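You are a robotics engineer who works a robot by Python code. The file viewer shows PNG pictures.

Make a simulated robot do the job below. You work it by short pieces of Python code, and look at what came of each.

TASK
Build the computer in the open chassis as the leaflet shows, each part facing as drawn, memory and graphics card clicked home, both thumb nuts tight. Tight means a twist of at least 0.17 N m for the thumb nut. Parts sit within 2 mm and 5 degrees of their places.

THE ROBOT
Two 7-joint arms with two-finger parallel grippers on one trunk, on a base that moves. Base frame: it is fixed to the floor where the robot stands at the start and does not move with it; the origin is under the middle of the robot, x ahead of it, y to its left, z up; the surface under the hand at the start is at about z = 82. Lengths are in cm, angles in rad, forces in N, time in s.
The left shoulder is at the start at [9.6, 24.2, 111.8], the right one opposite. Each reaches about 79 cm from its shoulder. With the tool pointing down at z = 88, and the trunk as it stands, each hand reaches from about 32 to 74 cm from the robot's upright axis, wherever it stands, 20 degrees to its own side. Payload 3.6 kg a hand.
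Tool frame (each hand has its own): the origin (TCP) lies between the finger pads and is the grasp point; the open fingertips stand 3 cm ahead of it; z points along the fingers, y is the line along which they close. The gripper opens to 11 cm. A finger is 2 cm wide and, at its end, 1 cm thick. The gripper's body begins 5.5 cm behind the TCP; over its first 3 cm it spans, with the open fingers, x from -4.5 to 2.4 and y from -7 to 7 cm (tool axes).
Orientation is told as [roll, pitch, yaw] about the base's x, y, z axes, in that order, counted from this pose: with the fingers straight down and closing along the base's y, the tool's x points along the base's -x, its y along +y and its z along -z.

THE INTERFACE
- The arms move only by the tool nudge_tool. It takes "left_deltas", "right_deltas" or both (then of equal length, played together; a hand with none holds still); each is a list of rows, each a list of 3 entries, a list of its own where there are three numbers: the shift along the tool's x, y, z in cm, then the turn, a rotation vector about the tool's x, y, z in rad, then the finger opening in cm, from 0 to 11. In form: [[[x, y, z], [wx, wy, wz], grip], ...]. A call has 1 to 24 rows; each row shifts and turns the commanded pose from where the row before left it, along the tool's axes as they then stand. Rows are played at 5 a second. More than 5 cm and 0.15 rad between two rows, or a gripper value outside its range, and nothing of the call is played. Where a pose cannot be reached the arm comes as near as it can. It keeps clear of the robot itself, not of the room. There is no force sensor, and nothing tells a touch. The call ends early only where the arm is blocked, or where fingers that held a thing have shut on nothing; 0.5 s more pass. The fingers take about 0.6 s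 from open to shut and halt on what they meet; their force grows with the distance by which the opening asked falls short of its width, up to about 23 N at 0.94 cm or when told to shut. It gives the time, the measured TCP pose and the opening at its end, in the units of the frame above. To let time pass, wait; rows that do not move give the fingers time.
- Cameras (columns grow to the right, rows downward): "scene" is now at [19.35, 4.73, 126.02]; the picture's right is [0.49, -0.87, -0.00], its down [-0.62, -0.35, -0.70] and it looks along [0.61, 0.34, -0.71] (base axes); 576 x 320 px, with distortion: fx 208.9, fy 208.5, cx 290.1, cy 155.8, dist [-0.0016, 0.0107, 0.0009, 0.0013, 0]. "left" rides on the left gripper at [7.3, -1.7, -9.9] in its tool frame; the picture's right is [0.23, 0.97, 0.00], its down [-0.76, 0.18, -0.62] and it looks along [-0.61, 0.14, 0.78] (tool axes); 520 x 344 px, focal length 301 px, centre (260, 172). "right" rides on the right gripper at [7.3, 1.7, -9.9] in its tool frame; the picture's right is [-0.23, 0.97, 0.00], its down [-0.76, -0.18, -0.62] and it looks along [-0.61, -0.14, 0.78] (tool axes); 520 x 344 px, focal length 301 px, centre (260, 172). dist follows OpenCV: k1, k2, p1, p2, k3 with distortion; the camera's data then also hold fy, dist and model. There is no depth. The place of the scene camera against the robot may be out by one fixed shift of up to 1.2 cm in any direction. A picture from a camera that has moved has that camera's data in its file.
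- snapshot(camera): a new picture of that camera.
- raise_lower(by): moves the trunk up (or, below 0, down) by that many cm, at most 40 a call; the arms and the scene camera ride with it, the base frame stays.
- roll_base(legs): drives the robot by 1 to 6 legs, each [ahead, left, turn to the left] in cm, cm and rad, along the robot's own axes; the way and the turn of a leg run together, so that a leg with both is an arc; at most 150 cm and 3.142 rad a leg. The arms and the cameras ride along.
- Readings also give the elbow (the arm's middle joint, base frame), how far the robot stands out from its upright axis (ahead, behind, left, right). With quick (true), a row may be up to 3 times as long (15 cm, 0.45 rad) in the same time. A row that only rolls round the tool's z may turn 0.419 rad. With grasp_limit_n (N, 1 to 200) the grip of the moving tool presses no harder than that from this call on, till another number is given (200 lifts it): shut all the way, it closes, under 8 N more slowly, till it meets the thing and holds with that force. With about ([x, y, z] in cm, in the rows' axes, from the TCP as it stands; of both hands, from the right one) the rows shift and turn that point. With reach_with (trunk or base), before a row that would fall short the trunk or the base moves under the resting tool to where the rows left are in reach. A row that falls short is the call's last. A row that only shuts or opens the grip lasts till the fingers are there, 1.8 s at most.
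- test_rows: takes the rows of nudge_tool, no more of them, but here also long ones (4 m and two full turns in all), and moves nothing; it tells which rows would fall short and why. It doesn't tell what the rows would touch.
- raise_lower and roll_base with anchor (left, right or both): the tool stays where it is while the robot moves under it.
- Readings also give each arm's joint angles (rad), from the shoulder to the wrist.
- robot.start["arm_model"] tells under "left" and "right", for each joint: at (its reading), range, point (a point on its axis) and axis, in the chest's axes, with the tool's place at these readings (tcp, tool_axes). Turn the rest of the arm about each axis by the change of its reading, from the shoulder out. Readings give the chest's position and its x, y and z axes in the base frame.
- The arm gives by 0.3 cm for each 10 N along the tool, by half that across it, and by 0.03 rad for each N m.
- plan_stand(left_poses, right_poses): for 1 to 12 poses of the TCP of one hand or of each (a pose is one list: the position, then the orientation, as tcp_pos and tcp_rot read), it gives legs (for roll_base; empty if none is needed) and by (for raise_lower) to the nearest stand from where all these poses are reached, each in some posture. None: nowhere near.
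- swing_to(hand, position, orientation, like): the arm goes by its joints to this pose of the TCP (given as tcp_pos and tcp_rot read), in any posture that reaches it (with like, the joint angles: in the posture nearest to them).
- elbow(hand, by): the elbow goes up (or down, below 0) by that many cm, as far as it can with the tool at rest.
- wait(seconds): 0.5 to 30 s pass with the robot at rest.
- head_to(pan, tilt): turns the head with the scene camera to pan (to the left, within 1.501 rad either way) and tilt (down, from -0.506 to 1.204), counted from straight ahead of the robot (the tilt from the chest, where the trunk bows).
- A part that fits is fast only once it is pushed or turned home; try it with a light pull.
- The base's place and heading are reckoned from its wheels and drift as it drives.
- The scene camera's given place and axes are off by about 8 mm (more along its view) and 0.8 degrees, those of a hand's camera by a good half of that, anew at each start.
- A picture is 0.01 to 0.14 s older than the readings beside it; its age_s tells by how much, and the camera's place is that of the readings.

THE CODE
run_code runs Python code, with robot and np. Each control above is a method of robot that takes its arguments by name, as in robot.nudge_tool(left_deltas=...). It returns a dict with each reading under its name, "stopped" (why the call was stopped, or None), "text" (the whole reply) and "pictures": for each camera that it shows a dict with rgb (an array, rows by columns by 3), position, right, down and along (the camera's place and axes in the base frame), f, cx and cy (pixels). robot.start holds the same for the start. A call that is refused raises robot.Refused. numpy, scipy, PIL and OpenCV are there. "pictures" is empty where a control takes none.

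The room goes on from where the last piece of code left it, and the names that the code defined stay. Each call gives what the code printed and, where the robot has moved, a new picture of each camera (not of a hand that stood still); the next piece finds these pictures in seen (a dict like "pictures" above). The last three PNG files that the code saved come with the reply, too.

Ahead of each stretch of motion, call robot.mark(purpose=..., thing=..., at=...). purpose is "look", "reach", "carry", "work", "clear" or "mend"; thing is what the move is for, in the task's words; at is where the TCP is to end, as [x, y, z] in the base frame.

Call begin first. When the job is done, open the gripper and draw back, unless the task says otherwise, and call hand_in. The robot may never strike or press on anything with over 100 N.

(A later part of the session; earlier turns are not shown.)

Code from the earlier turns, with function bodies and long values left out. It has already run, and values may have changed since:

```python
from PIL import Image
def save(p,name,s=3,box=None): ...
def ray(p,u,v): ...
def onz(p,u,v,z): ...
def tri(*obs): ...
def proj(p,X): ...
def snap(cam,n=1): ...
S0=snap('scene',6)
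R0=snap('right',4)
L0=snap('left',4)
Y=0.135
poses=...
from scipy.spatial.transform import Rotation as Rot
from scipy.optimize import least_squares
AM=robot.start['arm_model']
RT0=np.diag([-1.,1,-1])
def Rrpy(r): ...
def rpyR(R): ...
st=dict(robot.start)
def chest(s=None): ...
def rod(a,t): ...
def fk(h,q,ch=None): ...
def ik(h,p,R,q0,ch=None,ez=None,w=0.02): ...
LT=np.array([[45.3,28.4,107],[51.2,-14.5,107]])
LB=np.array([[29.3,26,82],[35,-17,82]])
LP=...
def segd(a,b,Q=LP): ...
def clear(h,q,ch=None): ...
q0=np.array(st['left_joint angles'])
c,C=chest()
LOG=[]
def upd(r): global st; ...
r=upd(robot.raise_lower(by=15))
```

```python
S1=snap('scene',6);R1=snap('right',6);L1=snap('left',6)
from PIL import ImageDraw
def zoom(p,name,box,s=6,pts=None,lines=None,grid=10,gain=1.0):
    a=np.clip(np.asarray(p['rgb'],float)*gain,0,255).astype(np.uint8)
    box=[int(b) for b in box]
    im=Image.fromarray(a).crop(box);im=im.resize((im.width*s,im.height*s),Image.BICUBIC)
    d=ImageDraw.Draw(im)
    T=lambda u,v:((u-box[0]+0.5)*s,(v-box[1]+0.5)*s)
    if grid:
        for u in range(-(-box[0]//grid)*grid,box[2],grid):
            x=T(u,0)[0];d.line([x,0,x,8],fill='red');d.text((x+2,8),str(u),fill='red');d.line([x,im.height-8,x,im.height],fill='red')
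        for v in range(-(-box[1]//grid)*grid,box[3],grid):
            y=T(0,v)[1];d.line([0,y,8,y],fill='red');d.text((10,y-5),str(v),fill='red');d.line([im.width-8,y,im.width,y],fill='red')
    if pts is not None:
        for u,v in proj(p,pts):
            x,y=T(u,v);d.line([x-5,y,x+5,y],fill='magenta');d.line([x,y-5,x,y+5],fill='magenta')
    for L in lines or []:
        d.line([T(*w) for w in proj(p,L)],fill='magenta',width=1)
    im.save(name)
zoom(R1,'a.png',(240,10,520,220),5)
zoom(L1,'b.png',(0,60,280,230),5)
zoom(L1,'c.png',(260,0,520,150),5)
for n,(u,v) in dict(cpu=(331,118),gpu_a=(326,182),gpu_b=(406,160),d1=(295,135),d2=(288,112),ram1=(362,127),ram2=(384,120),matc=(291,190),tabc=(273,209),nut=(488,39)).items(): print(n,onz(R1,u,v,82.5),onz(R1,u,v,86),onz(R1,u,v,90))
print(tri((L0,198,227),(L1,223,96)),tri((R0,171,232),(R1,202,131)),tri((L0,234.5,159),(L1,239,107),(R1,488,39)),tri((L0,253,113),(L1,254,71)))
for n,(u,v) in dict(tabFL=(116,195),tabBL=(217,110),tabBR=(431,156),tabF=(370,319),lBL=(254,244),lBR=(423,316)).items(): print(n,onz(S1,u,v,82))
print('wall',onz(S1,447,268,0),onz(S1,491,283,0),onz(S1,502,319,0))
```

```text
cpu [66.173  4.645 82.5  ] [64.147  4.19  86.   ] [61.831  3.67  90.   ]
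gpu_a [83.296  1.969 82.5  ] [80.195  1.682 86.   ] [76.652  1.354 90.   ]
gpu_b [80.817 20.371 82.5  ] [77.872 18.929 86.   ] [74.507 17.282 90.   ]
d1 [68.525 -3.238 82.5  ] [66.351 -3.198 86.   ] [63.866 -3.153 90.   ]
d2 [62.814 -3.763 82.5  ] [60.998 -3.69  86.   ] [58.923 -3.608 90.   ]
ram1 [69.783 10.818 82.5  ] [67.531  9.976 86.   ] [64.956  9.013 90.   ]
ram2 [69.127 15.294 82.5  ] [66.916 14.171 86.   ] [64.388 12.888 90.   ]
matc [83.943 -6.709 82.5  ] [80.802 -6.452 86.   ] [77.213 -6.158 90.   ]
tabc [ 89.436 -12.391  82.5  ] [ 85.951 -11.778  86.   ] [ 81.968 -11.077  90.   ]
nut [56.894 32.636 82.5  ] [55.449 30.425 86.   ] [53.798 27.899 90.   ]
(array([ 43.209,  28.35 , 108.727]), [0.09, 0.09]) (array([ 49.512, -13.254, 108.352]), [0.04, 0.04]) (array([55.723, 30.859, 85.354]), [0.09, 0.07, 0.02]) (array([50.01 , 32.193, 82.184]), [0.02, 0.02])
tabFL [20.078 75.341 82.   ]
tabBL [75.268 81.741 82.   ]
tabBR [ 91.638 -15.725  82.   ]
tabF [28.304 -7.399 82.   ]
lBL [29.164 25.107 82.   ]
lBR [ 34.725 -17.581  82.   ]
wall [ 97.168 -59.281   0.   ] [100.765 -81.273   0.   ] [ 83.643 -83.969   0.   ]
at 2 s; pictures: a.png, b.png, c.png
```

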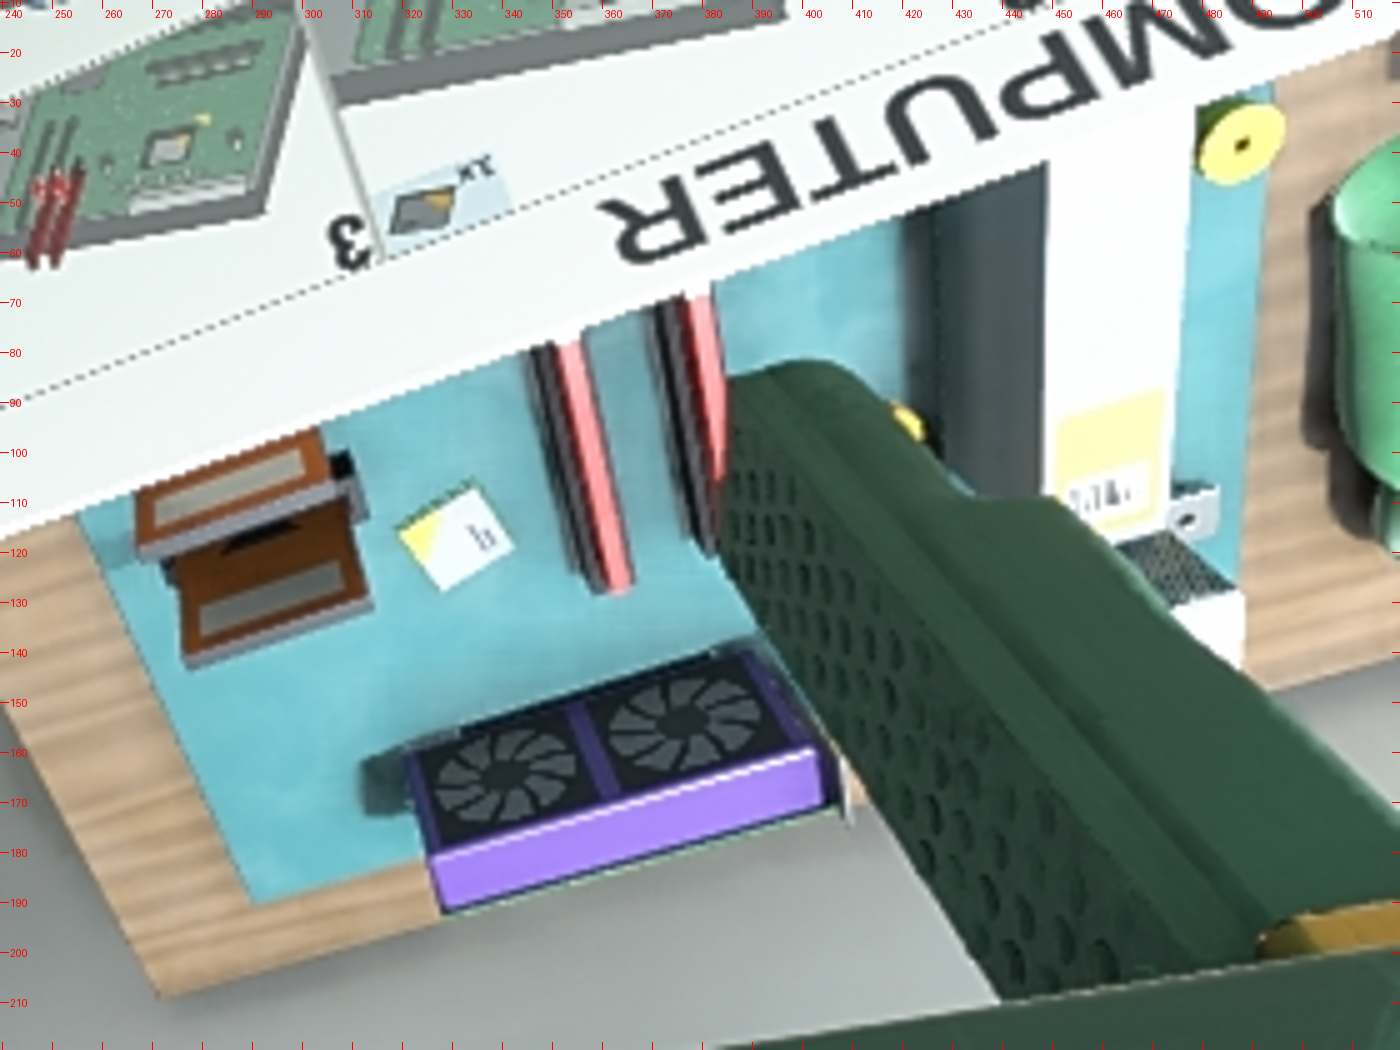

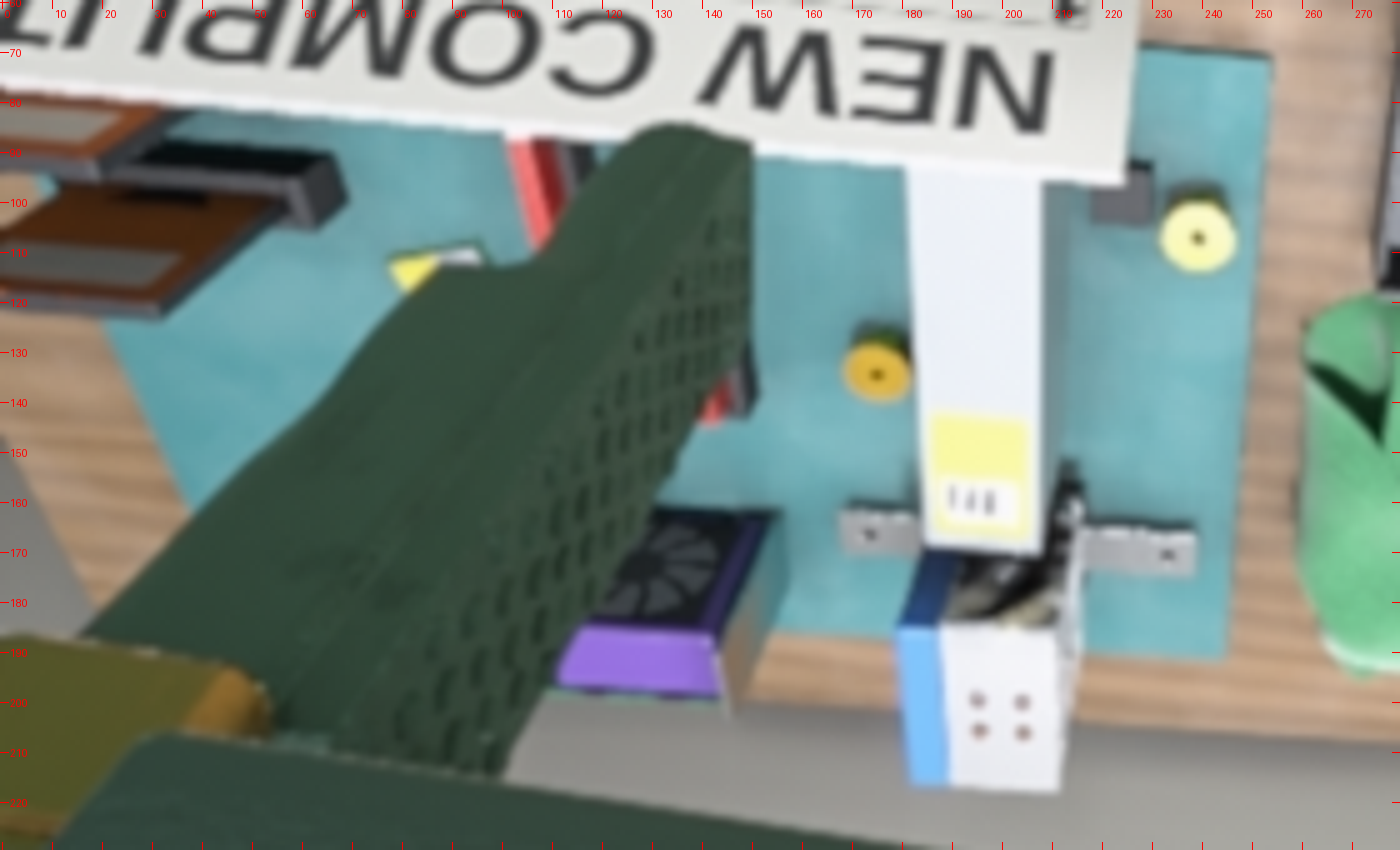

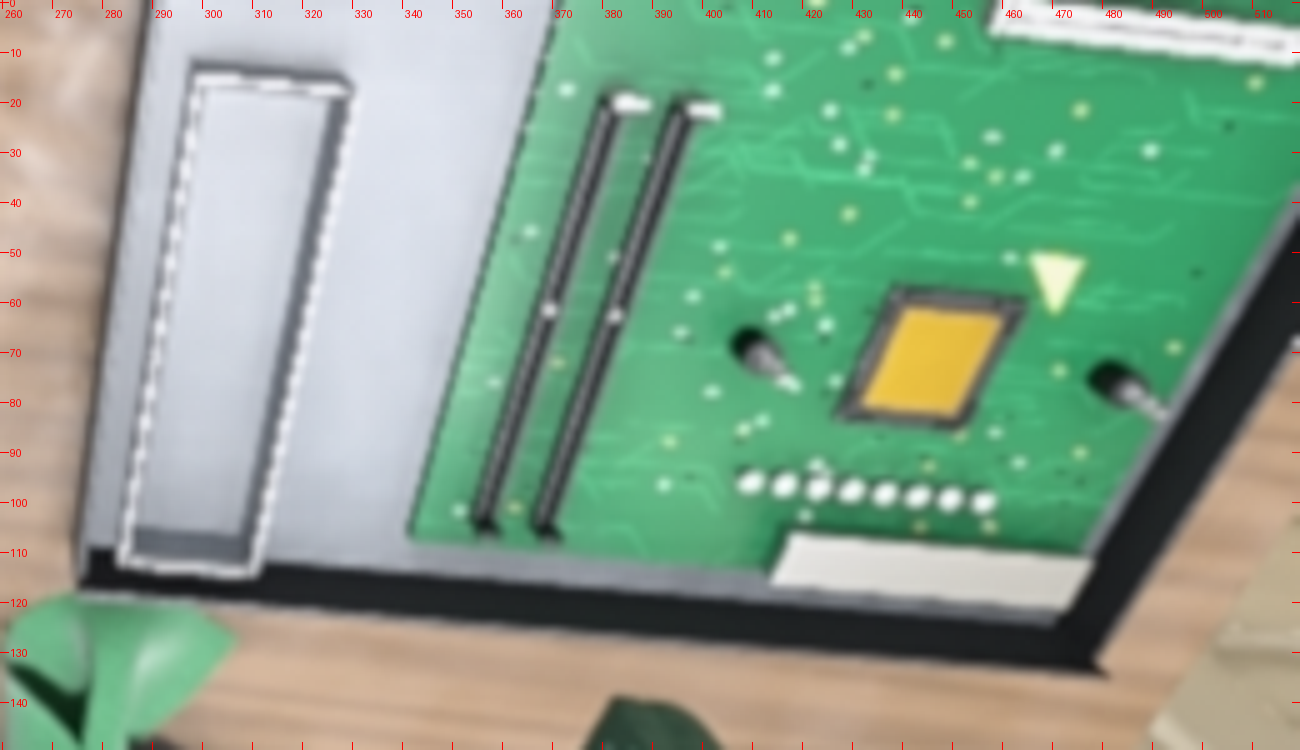

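```python
robot.mark(purpose='look',thing='room between base and table',at=st['left_tcp_pos'])
r=upd(robot.head_to(pan=0.3,tilt=1.2));print(r['text'])
S2=snap('scene',6);zoom(S2,'a.png',(0,0,576,320),3,grid=20,gain=1.3)
print(S2['position'])
```

```text
time: 3.7
left_tcp_pos: [38.57, 30.54, 123.58]
left_tcp_rot: [-0.002, 0.004, 0.002]
left_gripper_width: 10.99
left_joint angles: [2.264, 1.101, -1.782, 1.984, 2.742, -2.21, 1.679]
left_elbow: [18.84, 50.72, 136.06]
right_tcp_pos: [40.94, -4.42, 128.37]
right_tcp_rot: [0.002, 0.002, 0.001]
right_gripper_width: 11.0
right_joint angles: [2.283, 0.314, -1.716, 1.607, -1.618, 1.972, -2.525]
right_elbow: [30.1, -30.98, 144.61]
trunk travel left (down, up): [-38.5, 37.8]
robot x, y, heading: [-0.06, 0.04, -0.001]
stands out: [46.7, 27.5, 57.7, 37.4]
chest position: [3.07, 0.05, 127.14]
chest axes: [[0.9966, 0.0, -0.0828], [0.0, 1.0, -0.0001], [0.0828, 0.0001, 0.9966]]
head pan, tilt: [0.302, 1.201]
[ 10.99   1.92 137.89]
at 4 s; pictures: scene, a.png
```

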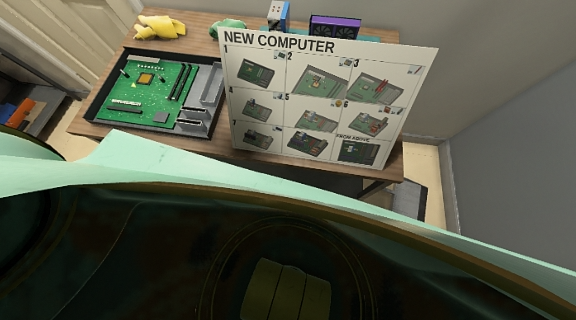

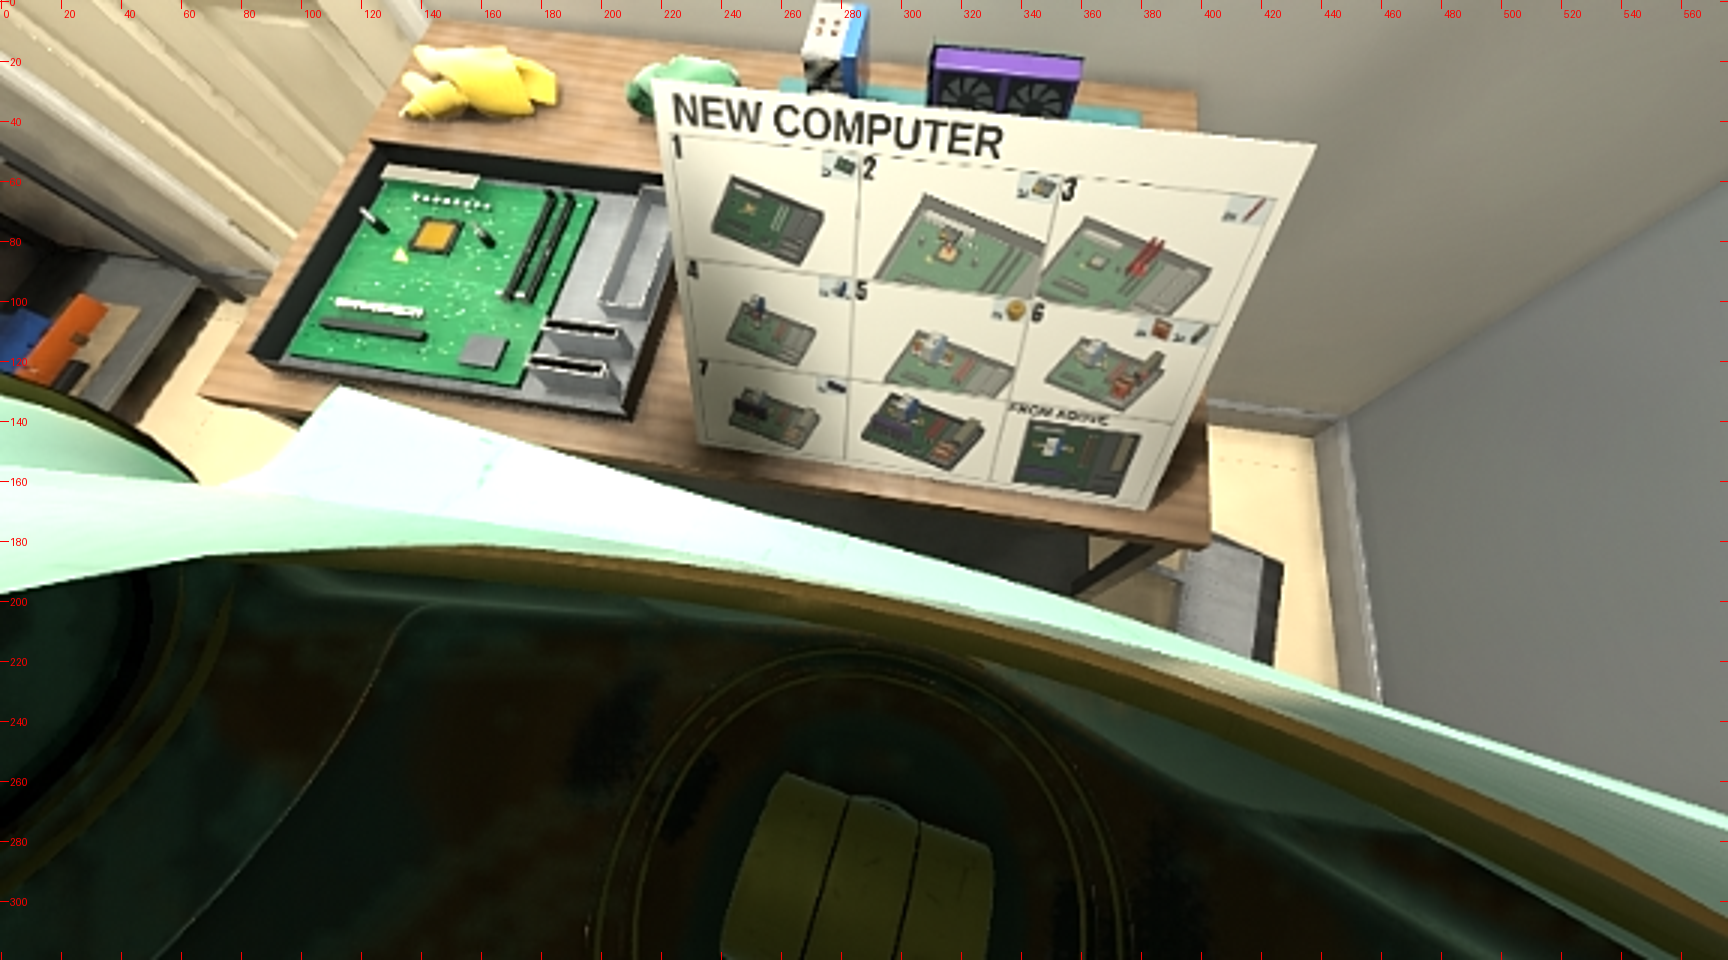

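```python
zoom(S0,'a.png',(50,170,330,320),5,gain=2.2)
zoom(S1,'b.png',(100,180,380,320),5,gain=2.2)
zoom(R1,'c.png',(60,0,300,150),5,gain=1.2)
```

```text
at 4 s; pictures: a.png, b.png, c.png
```

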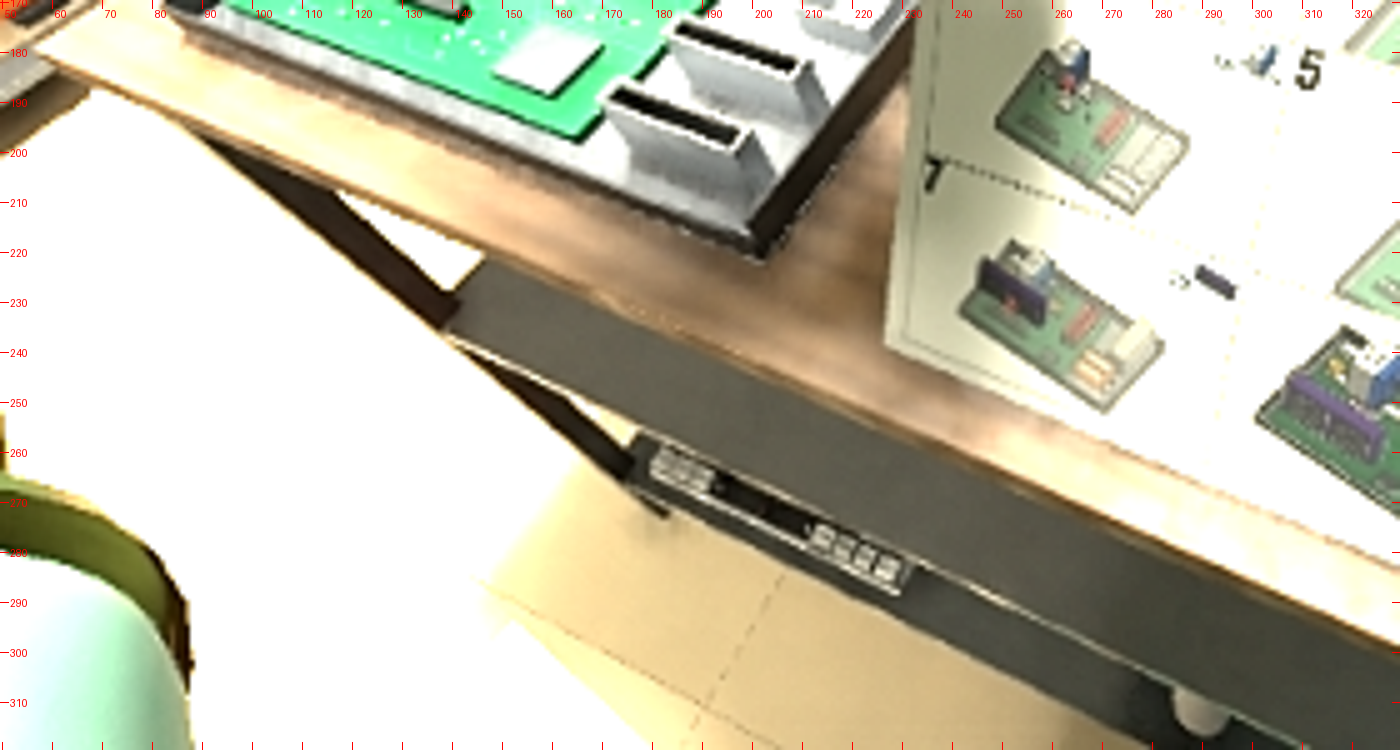

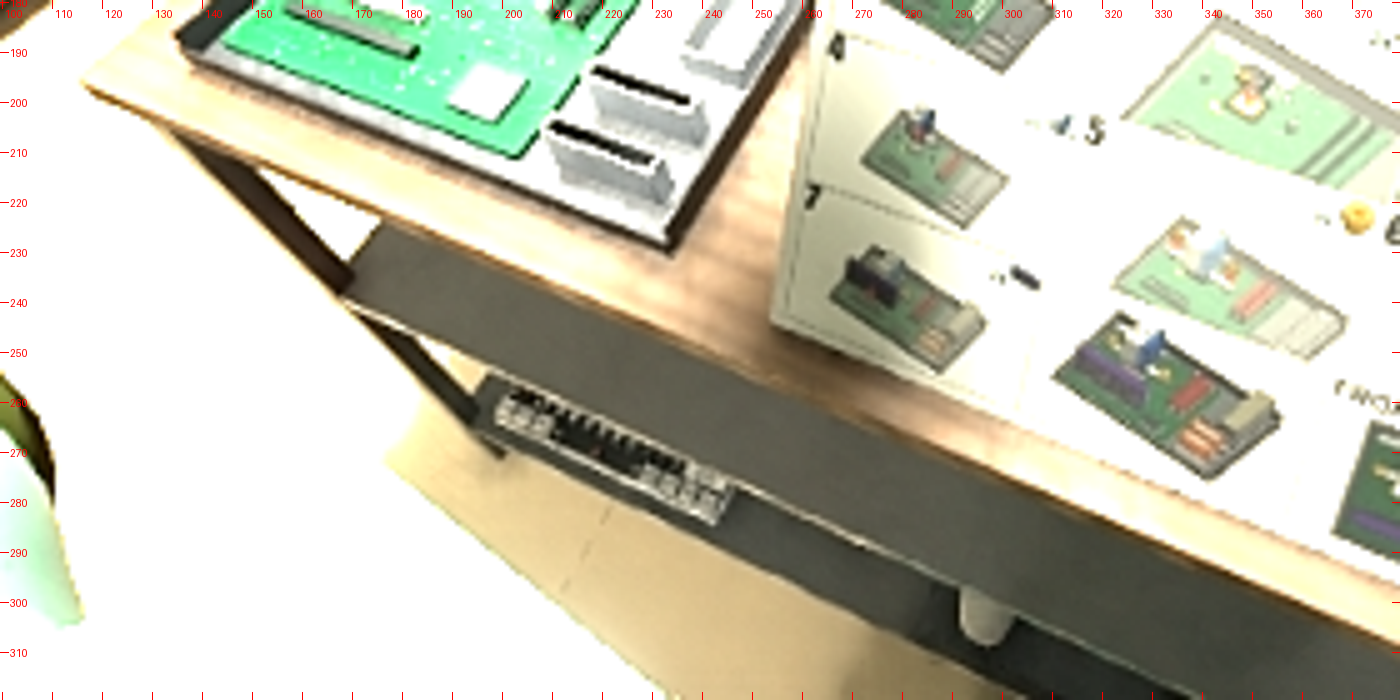

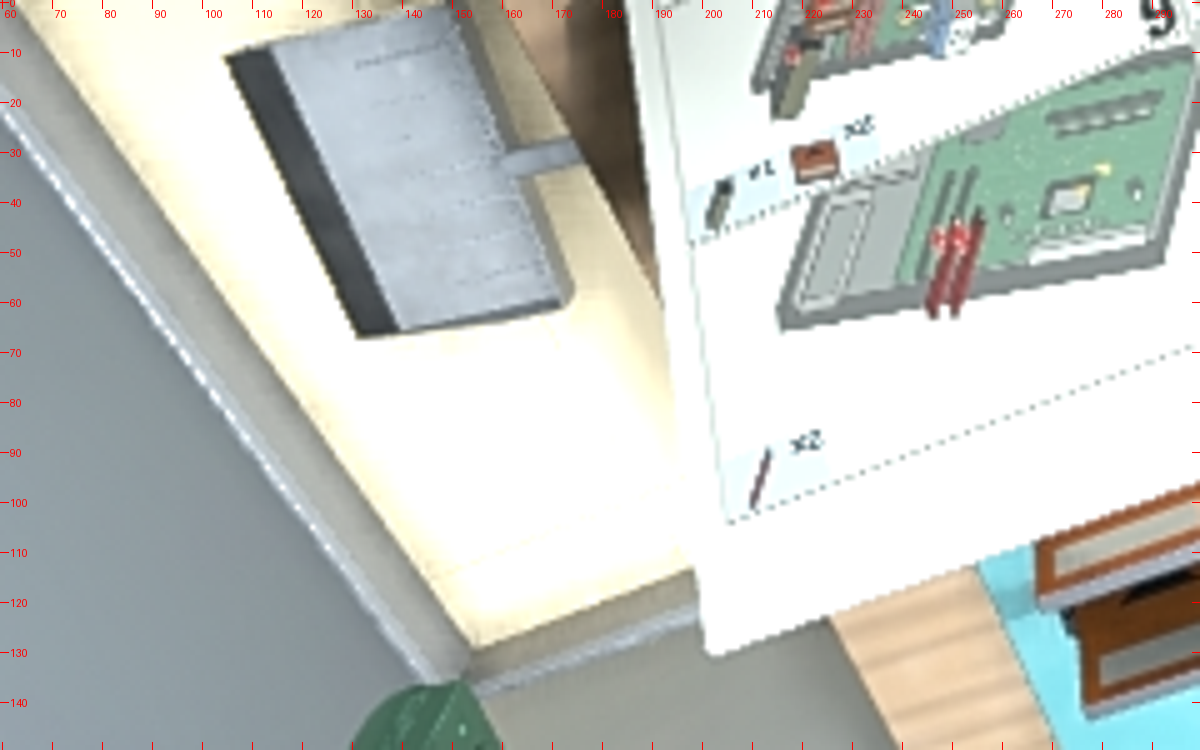

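```python
print('leg foot',onz(S0,182,273,0),onz(S1,200,271,0))
print('shelf1',tri((S0,138,236),(S1,167,239.5)),'shelf2',tri((S0,174,266),(S1,194,265)))
print('left rack',onz(S1,60,213,0),onz(S1,139,163,0),'door',onz(S1,152,165,0),onz(S2,84,103,0))
print('gpu top',tri((R1,326,180.5),(S2,360.5,26)),tri((R1,402.5,159),(L1,141,185),(S2,311,22)),tri((R1,328.5,191.5),(S2,360.5,19)))
print('cooler top',tri((L1,211,185),(R1,488,128.5)),tri((L1,179,185),(S2,285,14)),tri((L1,211.5,217.5),(S1,316.5,120)))
print('drive2 top',tri((R1,314,130),(L1,32,122.5)),'drive1',tri((R1,305.5,106),(L1,19,94)))
print('psu top',tri((R1,448,120),(L1,184.5,168.5)),tri((R1,472.5,114),(L1,208,169.5)))
def chest_at(bx,by,th,dz):
    t=0.214-0.00867*dz;Rz=Rot.from_euler('z',th).as_matrix()
    return Rz@np.array([35.7*np.sin(t),0,112.2+dz])+[bx,by,0],Rz@Rot.from_euler('y',t).as_matrix()
Y=0.135;H=np.pi/2
TG=dict(cpu=([66,4.6,85.3],Y+1.2),sock=([45,61,86.5],Y),ram=([60,10,87.5],Y),slot=([47,49,88],Y),cool=([72,27,91],Y+H),cool2=([45,61,93],Y+H),nut=([55.7,31,87],Y),stud=([44,67.5,89],Y),dr=([58,-3.5,90],Y+H),bay=([32,38,91],Y+H),gpu=([73,10,92],Y+H),gs=([34,57,93],Y+H),psu=([57,25,88],Y))
for stand in((0,24,1.05,15),(0,24,0.8,15),(-3,26,1.05,15)):
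  ch=chest_at(*stand);print(stand,fk('right',st['right_joint angles'],ch)[2][1])
  for n,(tp,yw) in TG.items():
    q00=np.array(st['right_joint angles']);q00[6]=-1
    q,e=ik('right',np.array(tp),Rrpy([0,0,yw]),q00,ch,ez=135)
    print(' ',n,q,round(e,2),fk('right',q,ch)[2][3],[float(v) for v in clear('right',q,ch).values()])
```

```text
leg foot [21.103 73.181  0.   ] [21.432 72.625  0.   ]
shelf1 (array([21.185, 74.064, 45.503]), [0.11, 0.11]) shelf2 (array([21.047, 69.118, 18.015]), [0.07, 0.07])
left rack [  0.542 192.979   0.   ] [ 59.894 189.6     0.   ] door [ 64.042 176.954   0.   ] [ 56.543 184.557   0.   ]
gpu top (array([70.654,  0.183, 95.938]), [0.76, 0.76]) (array([72.78 , 15.361, 91.603]), [0.58, 0.59, 1.04]) (array([73.845,  0.554, 95.618]), [0.6, 0.6])
cooler top (array([67.27 , 28.495, 93.989]), [0.15, 0.15]) (array([69.566, 22.479, 94.069]), [1.06, 1.06]) (array([79.728, 29.585, 90.598]), [0.49, 0.49])
drive2 top (array([61.705,  0.22 , 92.969]), [0.06, 0.06]) drive1 (array([57.066, -0.566, 92.883]), [0.05, 0.05])
psu top (array([66.25 , 23.349, 91.467]), [0.23, 0.23]) (array([66.055, 27.433, 91.067]), [0.07, 0.07])
(0, 24, 1.05, 15) [ 23.43   16.229 127.048]
  cpu [-0.901  1.924 -0.62   1.402 -2.862 -0.425 -1.623] 0.0 [ 53.802   9.143 130.154] [22.4, 15.5, 17.5, 17.4]
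  sock [ 1.682  0.236 -2.566  1.104 -1.171  0.87  -1.883] 0.0 [ 43.717  40.067 125.456] [20.8, 21.8, 32.6, 34.3]
  ram [-0.178  1.879 -0.98   1.777 -1.339  0.371 -2.484] 0.0 [ 51.559   4.023 133.535] [25.1, 11.6, 12.1, 9.2]
  slot [ 1.829  0.613 -2.566  1.648 -1.644  0.786 -1.534] 0.0 [ 51.04   30.901 129.226] [21.7, 17.1, 20.7, 22.1]
  cool [ 1.801  1.349 -2.566  1.604 -2.424  0.683 -3.002] 10.55 [ 53.856   8.807 125.854] [19.1, 14.4, 16.5, 21.5]
  cool2 [ 1.867  0.361 -2.486  1.459 -1.57   0.862 -3.002] 3.18 [ 46.282  37.295 131.093] [23.8, 24.8, 30.4, 23.9]
  nut [ 1.856  1.282 -2.566  1.83  -1.995  0.915 -1.874] 0.0 [ 54.307  10.86  126.742] [19.8, 10.6, 10.8, 8.8]
  stud [ 1.599  0.049 -2.566  0.693 -1.029  1.117 -2.14 ] 0.01 [ 38.841  43.201 122.883] [21.4, 22.7, 39.1, 40.7]
  dr [-0.028  1.963 -1.505  1.715 -2.862 -0.29  -2.329] 0.0 [ 50.016   2.378 136.192] [26.9, 8.5, 8.2, 9.4]
  bay [ 1.866  0.633 -2.566  2.337 -2.395  0.993 -2.233] 0.0 [ 51.283  30.261 130.151] [22.4, 13.7, 11.5, 9.1]
  gpu [-0.892  2.075 -0.591  1.224 -2.862 -0.724 -1.701] 0.0 [ 54.11   13.206 132.694] [24.0, 22.9, 24.9, 23.8]
  gs [ 1.964  0.19  -2.566  1.665 -1.39   0.763 -2.871] 0.0 [ 42.225  40.283 134.152] [26.6, 27.7, 30.0, 23.3]
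  psu [ 1.945  1.55  -2.566  1.883 -2.104  1.058 -2.094] 0.0 [ 51.888   3.209 125.348] [18.5, 10.6, 11.1, 8.2]
(0, 24, 0.8, 15) [ 20.779  10.674 127.048]
  cpu [ 1.663  1.4   -2.566  1.589 -2.34   0.584 -3.002] 7.49 [ 47.445  -5.62  124.661] [17.8, 6.7, 11.9, 15.6]
  sock [ 1.453 -0.188 -2.566  0.441 -1.053  1.202 -2.323] 0.03 [ 35.858  36.82  118.599] [17.2, 17.1, 32.6, 34.2]
  ram [ 1.912  1.458 -2.566  1.687 -1.897  0.974 -2.495] 0.0 [ 46.76   -6.823 125.978] [19.3, 9.7, 12.1, 9.2]
  slot [ 1.776  0.207 -2.566  1.346 -1.292  0.801 -1.844] 0.0 [ 45.804  29.498 128.359] [21.3, 16.1, 20.7, 22.1]
  cool [ 1.8    0.948 -2.566  1.515 -2.262  0.622 -3.002] 10.34 [ 51.982   7.759 127.454] [20.4, 13.7, 15.2, 19.9]
  cool2 [ 1.801  0.039 -2.429  1.266 -1.571  0.846 -3.002] 5.62 [ 42.053  33.566 129.434] [23.0, 21.9, 28.4, 22.5]
  nut [ 1.806  0.789 -2.566  1.624 -1.674  0.795 -1.954] 0.0 [ 52.037  12.7   128.126] [21.0, 10.4, 10.8, 8.8]
  stud [ 1.33  -0.271 -1.669  0.194 -2.027  1.378 -2.375] 2.98 [ 32.066  38.295 117.451] [19.5, 19.4, 35.6, 38.0]
  dr [-0.733  2.158 -0.719  1.714 -2.862 -0.291 -2.173] 0.0 [ 49.185   1.085 136.184] [27.6, 8.5, 8.2, 9.4]
  bay [ 1.943  0.237 -2.566  2.135 -2.063  0.754 -2.346] 0.0 [ 45.907  28.279 133.45 ] [25.6, 15.0, 11.5, 9.1]
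  gpu [ 1.742  1.327 -2.566  1.515 -2.576  0.465 -3.002] 12.69 [ 48.684  -3.499 125.402] [18.4, 10.1, 14.3, 21.0]
  gs [ 1.805  0.001 -2.32   1.426 -1.568  0.994 -3.002] 1.23 [ 40.973  34.488 129.771] [23.7, 23.0, 29.5, 22.8]
  psu [ 1.854  1.002 -2.566  1.71  -1.791  0.861 -2.053] 0.0 [ 51.756   6.061 128.252] [21.1, 10.8, 11.1, 8.2]
(-3, 26, 1.05, 15) [ 20.43   18.229 127.048]
  cpu [-1.027  1.869 -0.506  1.208 -2.862 -0.577 -1.564] 0.0 [ 50.709  10.223 128.227] [21.1, 14.4, 17.5, 17.4]
  sock [ 1.689  0.317 -2.566  1.13  -1.189  0.861 -1.933] 0.0 [ 42.589  40.35  125.646] [21.6, 22.2, 32.6, 34.3]
  ram [-0.234  1.864 -0.957  1.635 -0.999  0.406 -2.861] 0.0 [ 48.779   6.218 132.913] [25.2, 11.3, 12.1, 9.2]
  slot [ 1.83   0.707 -2.566  1.635 -1.649  0.803 -1.639] 0.0 [ 49.299  30.281 128.959] [21.6, 16.6, 20.7, 22.1]
  cool [ 1.763  1.364 -2.566  1.507 -2.426  0.577 -3.002] 11.42 [ 50.71   10.297 125.474] [18.6, 12.6, 15.9, 21.7]
  cool2 [ 1.903  0.415 -2.555  1.501 -1.571  0.803 -3.002] 3.57 [ 44.43   37.795 131.896] [25.0, 25.3, 30.3, 23.8]
  nut [ 1.868  1.34  -2.566  1.748 -1.923  0.92  -2.041] 0.0 [ 50.952  11.129 126.503] [19.6, 10.2, 10.8, 8.8]
  stud [ 1.625  0.133 -2.566  0.767 -1.038  1.079 -2.16 ] 0.01 [ 38.11   43.89  123.694] [22.9, 23.9, 39.1, 40.7]
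  dr [-0.039  1.917 -1.506  1.549 -2.862 -0.429 -2.255] 0.0 [ 47.321   4.119 134.8  ] [26.9, 8.5, 8.2, 9.4]
  bay [ 1.857  0.828 -2.566  2.352 -2.426  1.052 -2.423] 0.0 [ 50.535  26.693 129.141] [21.8, 12.8, 11.5, 9.1]
  gpu [-1.028  1.991 -0.456  0.991 -2.862 -0.888 -1.651] 0.0 [ 51.329  13.77  129.816] [22.4, 21.1, 24.9, 23.8]
  gs [ 1.966  0.306 -2.566  1.713 -1.476  0.782 -2.895] 0.0 [ 41.952  39.932 133.983] [27.1, 27.4, 30.0, 23.3]
  psu [-0.843  2.119 -0.275  1.784 -1.27   0.35  -2.172] 0.0 [ 50.931  17.021 134.154] [25.5, 11.0, 11.1, 8.2]
at 4 s; pictures: none, as the robot has not moved
```

```python
from scipy.spatial.transform import Slerp
def pose(h): return np.array(st[h+'_tcp_pos'],float),Rrpy(st[h+'_tcp_rot'])
def rows_from(p,R,seq):
    rows=[]
    for p2,R2,g in seq:
        rows.append([[float(x) for x in R.T@(p2-p)],[float(x) for x in Rot.from_matrix(R.T@R2).as_rotvec()],float(g)]);p,R=p2,R2
    return rows
def path(p0,r0,g0,wps,step=3.0,rstep=0.13,blend=4.0,ease=True):
    # wps: list of (pos, rpy, grip); smooth corners, even pace; rpy is interpolated as given (unwrapped)
    W=np.array([np.r_[p0,r0,g0]]+[np.r_[p,r,g] for p,r,g in wps],float)
    met=lambda d:max(np.linalg.norm(d[:3])/step,np.linalg.norm(d[3:6])/rstep,1e-6)
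    pts=[W[0]]
    for i in range(1,len(W)-1):
        a,b=W[i-1]-W[i],W[i+1]-W[i]
        fa=min(0.5,blend/max(np.linalg.norm(a[:3]),1e-6));fb=min(0.5,blend/max(np.linalg.norm(b[:3]),1e-6))
        for t in np.linspace(0,1,9): pts.append((1-t)**2*(W[i]+a*fa)+2*t*(1-t)*W[i]+t*t*(W[i]+b*fb))
    pts.append(W[-1]);pts=np.array(pts)
    s=np.r_[0,np.cumsum([met(d) for d in np.diff(pts,axis=0)])]
    n=max(1,int(np.ceil(s[-1]-1e-6)))
    w=np.ones(n)
    if ease and n>=3: w=np.r_[0.5,np.ones(n-1),0.5]
    ss=np.cumsum(w)/w.sum()*s[-1]
    Q=np.stack([np.interp(ss,s,pts[:,k]) for k in range(7)],1)
    return [(q[:3],Rrpy(q[3:6]),round(float(np.clip(q[6],0,11)),2)) for q in Q]
p,R=pose('left')
seq=path(p,st['left_tcp_rot'],11,[([33,44,120],[0,0,-0.7],11),([22,52,110],[0,0,-1.57],11)],step=4,rstep=0.14)
rowsL=rows_from(p,R,seq);print(len(rowsL))
print(robot.test_rows(left_deltas=rowsL)['text'])
```

```text
13
every row is in reach
at 4 s; pictures: scene
```

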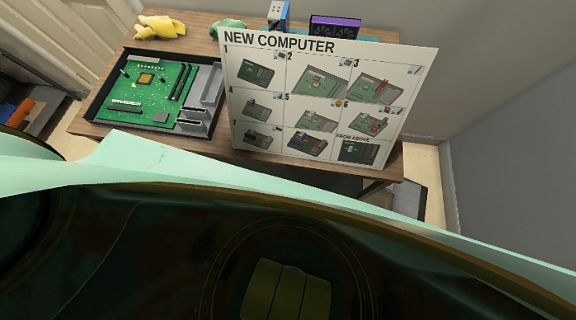

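```python
robot.mark(purpose='look',thing='gap between base and table',at=[22,52,110])
r=upd(robot.nudge_tool(left_deltas=rowsL));print(r['text'])
L2=snap('left',4);zoom(L2,'a.png',(0,0,520,260),3,grid=20,gain=1.2)
```

```text
time: 6.8
left_tcp_pos: [22.27, 51.86, 110.05]
left_tcp_rot: [0.006, 0.005, -1.569]
left_gripper_width: 10.99
left_joint angles: [2.1, 2.061, -1.77, 2.197, 2.381, -2.342, -0.553]
left_elbow: [-5.93, 52.94, 121.41]
right_tcp_pos: [40.93, -4.41, 128.39]
right_tcp_rot: [0.002, 0.002, 0.001]
right_gripper_width: 11.0
right_joint angles: [2.281, 0.314, -1.716, 1.609, -1.618, 1.969, -2.524]
right_elbow: [30.08, -31.16, 144.98]
left joints allow a turn about the tool's z of: [2.793, -4.712]
trunk travel left (down, up): [-38.5, 37.8]
robot x, y, heading: [-0.06, 0.04, -0.001]
stands out: [46.7, 27.5, 61.9, 37.3]
chest position: [3.02, 0.14, 127.23]
chest axes: [[0.9966, 0.0, -0.0822], [0.0, 1.0, -0.0002], [0.0822, 0.0002, 0.9966]]
head pan, tilt: [0.302, 1.201]
at 7 s; pictures: scene, left, a.png
```

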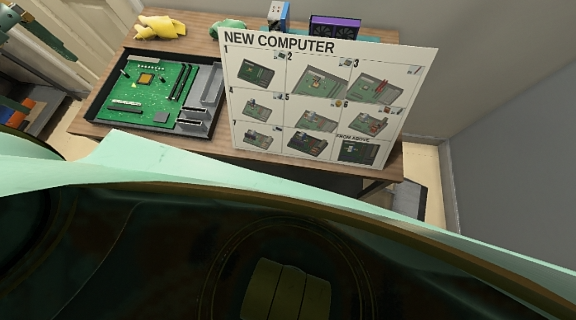

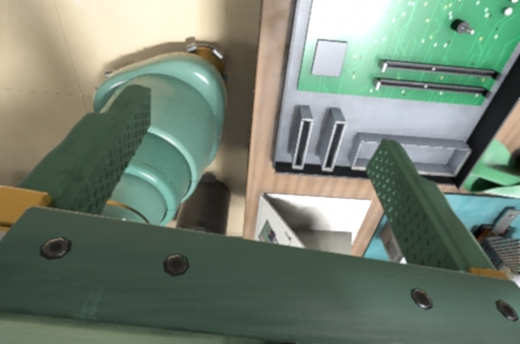

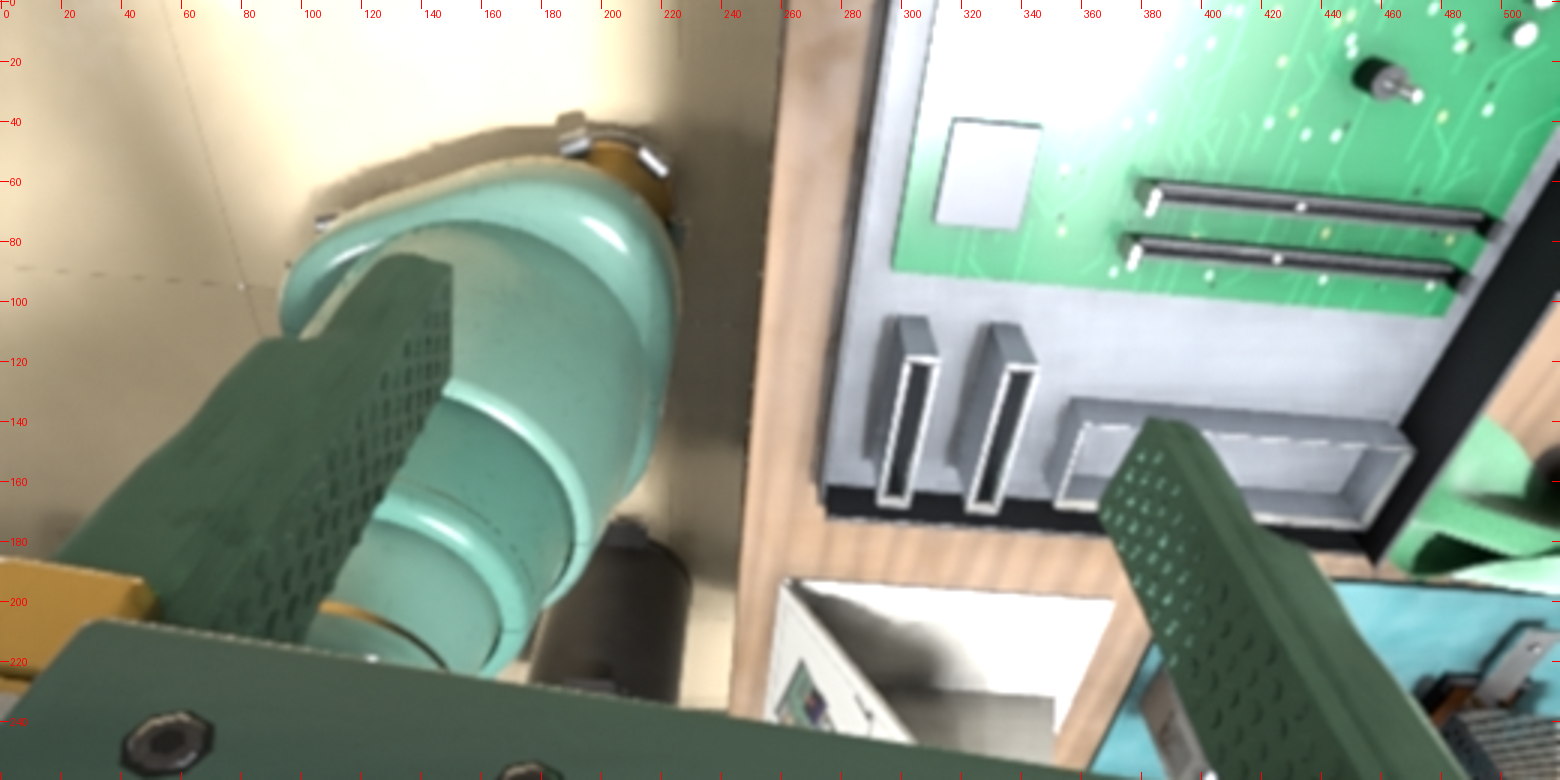

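```python
print('edge',onz(L2,260,0,82),onz(L2,243,235,82))
for z in(0,6,12,20):print(z,'wheel',onz(L2,187,44,z),onz(L2,205,43,z),onz(L2,222,56,z),'front',onz(L2,225,95,z),onz(L2,221,130,z),'rear',onz(L2,93,100,z),onz(L2,106,73,z))
print('bin',onz(L2,210,175,0),onz(L2,228,190,0))
print('chassis',onz(L2,275,172,85),onz(L2,458,187,85.5),onz(L2,297,89,83),onz(L2,481,105,83))
print('stud tip',tri((L2,471.5,31.5),(L1,418,77),(L0,469,125)))
print('keys',tri((L2,433,68.3),(L1,382.5,62.5),(L0,422,106)),tri((L2,425,86),(L1,369.3,61.5),(L0,404.5,104.7)))
print('board corner',tri((L2,481,105),(L1,341.5,107),(L0,364.5,156)))
```

```text
edge [21.93  53.686 82.   ] [27.793 14.256 82.   ]
0 wheel [ 1.624 21.057  0.   ] [ 8.227 22.961  0.   ] [15.225 19.643  0.   ] front [18.895  3.979  0.   ] [ 19.789 -13.227   0.   ] rear [-35.425 -10.893  -0.   ] [-29.119   2.503  -0.   ]
6 wheel [ 2.562 22.968  6.   ] [ 8.835 24.777  6.   ] [15.483 21.625  6.   ] front [18.97   6.744  6.   ] [19.819 -9.6    6.   ] rear [-32.633  -7.383   6.   ] [-26.643   5.343   6.   ]
12 wheel [ 3.501 24.879 12.   ] [ 9.443 26.593 12.   ] [15.741 23.607 12.   ] front [19.045  9.51  12.   ] [19.849 -5.974 12.   ] rear [-29.841  -3.874  12.   ] [-24.166   8.182  12.   ]
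20 wheel [ 4.752 27.428 20.   ] [10.255 29.015 20.   ] [16.086 26.249 20.   ] front [19.144 13.197 20.   ] [19.889 -1.14  20.   ] rear [-26.119   0.805  20.   ] [-20.865  11.968  20.   ]
bin [ 18.266 -40.692   0.   ] [ 28.907 -48.792   0.   ]
chassis [29.066 32.851 85.   ] [56.934 36.641 85.5  ] [28.81  45.127 83.   ] [53.465 48.53  83.   ]
stud tip (array([42.938, 56.691, 87.807]), [0.07, 0.15, 0.08])
keys (array([42.992, 51.838, 84.944]), [0.1, 0.09, 0.05]) (array([43.33 , 49.697, 84.907]), [0.08, 0.07, 0.04])
board corner (array([52.129, 48.822, 84.161]), [0.24, 0.1, 0.15])
at 7 s; pictures: none, as the robot has not moved
```

```python
print(onz(L2,0,0,0),onz(L2,0,150,0))
robot.mark(purpose='look',thing='free room on the left',at=st['right_tcp_pos'])
r=upd(robot.head_to(pan=1.5,tilt=0.6))
S3=snap('scene',3);zoom(S3,'a.png',(0,0,576,320),3,grid=20,gain=1.3,pts=[[-41,70,110],[-41,70,0],[-55,45,120],[-55,45,0],[-10,90,0]])
```

```text
[-62.887  21.085   0.   ] [-81.214 -47.728   0.   ]
at 9 s; pictures: scene, a.png
```

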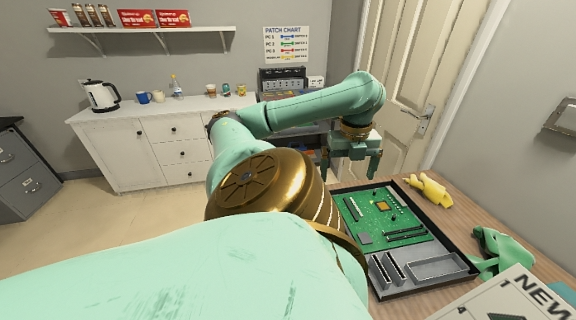

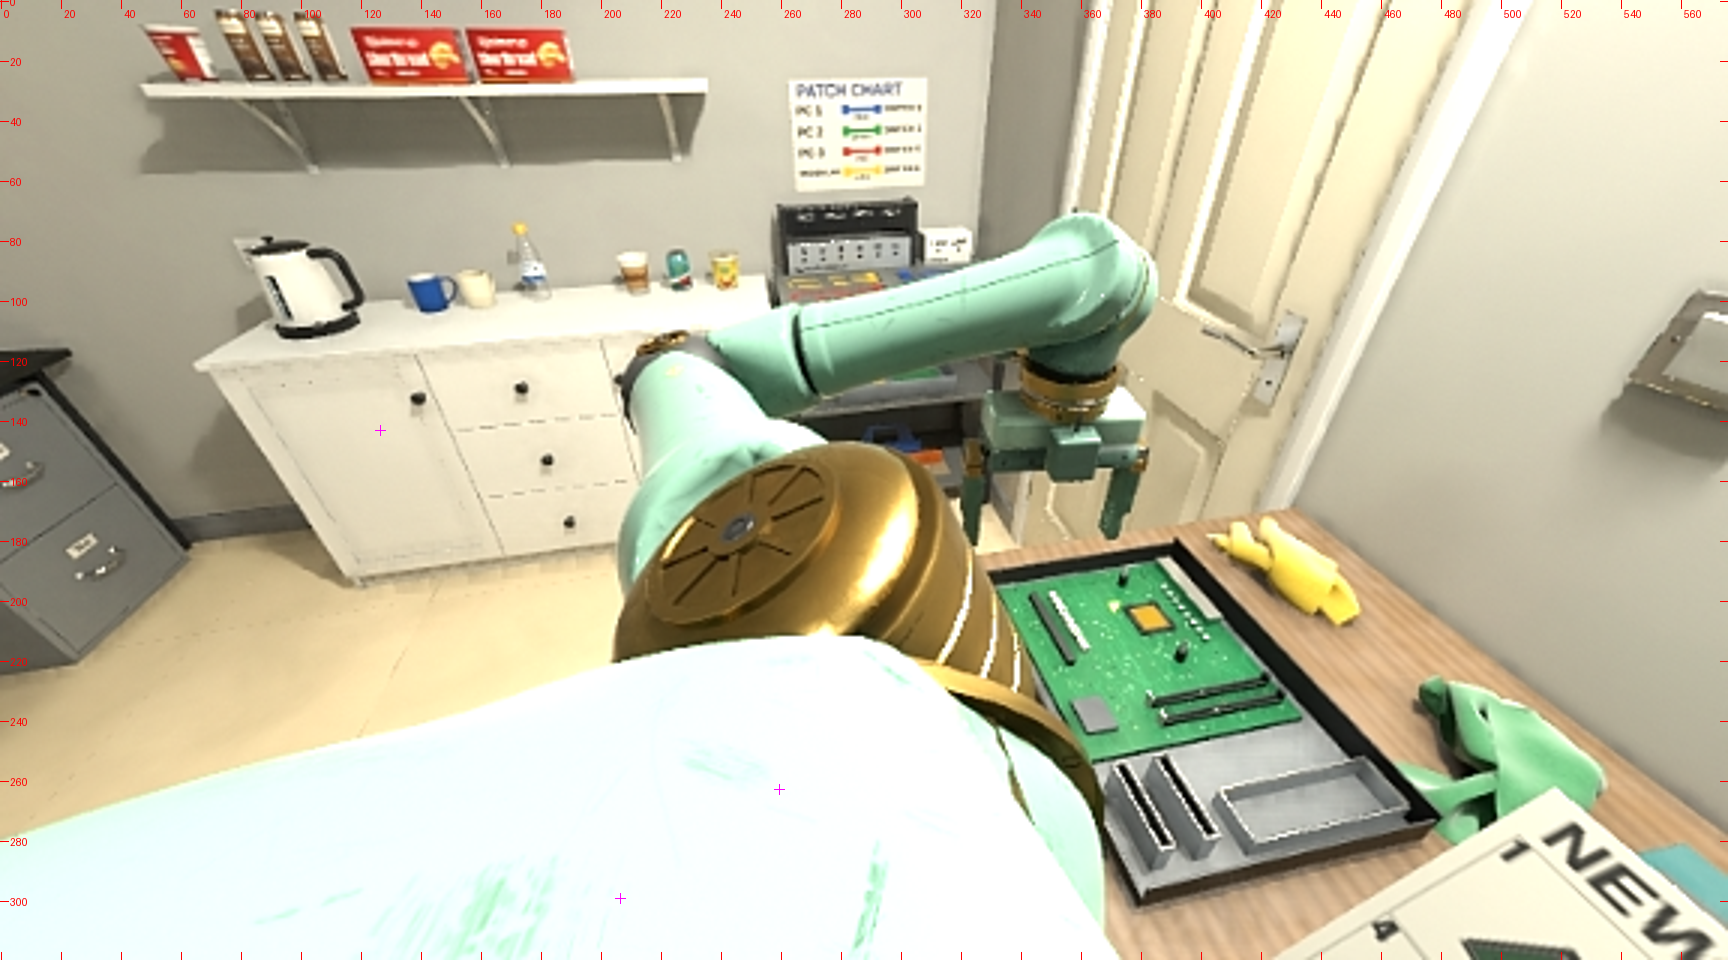

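```python
th=1.1;d=np.array([1.2,16.5]);k=(th/2)/np.sin(th/2);c_,s_=np.cos(th/2),np.sin(th/2)
leg2=[float(k*(c_*d[0]+s_*d[1])),float(k*(-s_*d[0]+c_*d[1])),th]
robot.mark(purpose='reach',thing='processor',at=[17.2,61,128.4])
r=upd(robot.roll_base(legs=[[-6.5,10,0],leg2]));print(r['text'])
r=upd(robot.head_to(pan=-0.75,tilt=0.75))
```

```text
time: 12.9
left_tcp_pos: [-42.04, 69.23, 110.05]
left_tcp_rot: [0.004, 0.005, -0.458]
left_gripper_width: 10.99
left_joint angles: [2.1, 2.063, -1.768, 2.197, 2.382, -2.344, -0.555]
left_elbow: [-55.55, 44.82, 121.39]
right_tcp_pos: [16.97, 61.02, 128.46]
right_tcp_rot: [0.0, 0.002, 1.11]
right_gripper_width: 11.0
right_joint angles: [2.281, 0.314, -1.717, 1.609, -1.618, 1.97, -2.524]
right_elbow: [35.82, 39.48, 144.56]
trunk travel left (down, up): [-38.5, 37.8]
robot x, y, heading: [-5.52, 26.36, 1.108]
stands out: [46.8, 30.7, 61.9, 37.4]
chest position: [-4.02, 28.97, 127.2]
chest axes: [[0.4427, 0.8929, -0.0825], [-0.8959, 0.4442, 0.0], [0.0366, 0.0739, 0.9966]]
head pan, tilt: [1.497, 0.599]
at 15 s; pictures: scene, right, left
```

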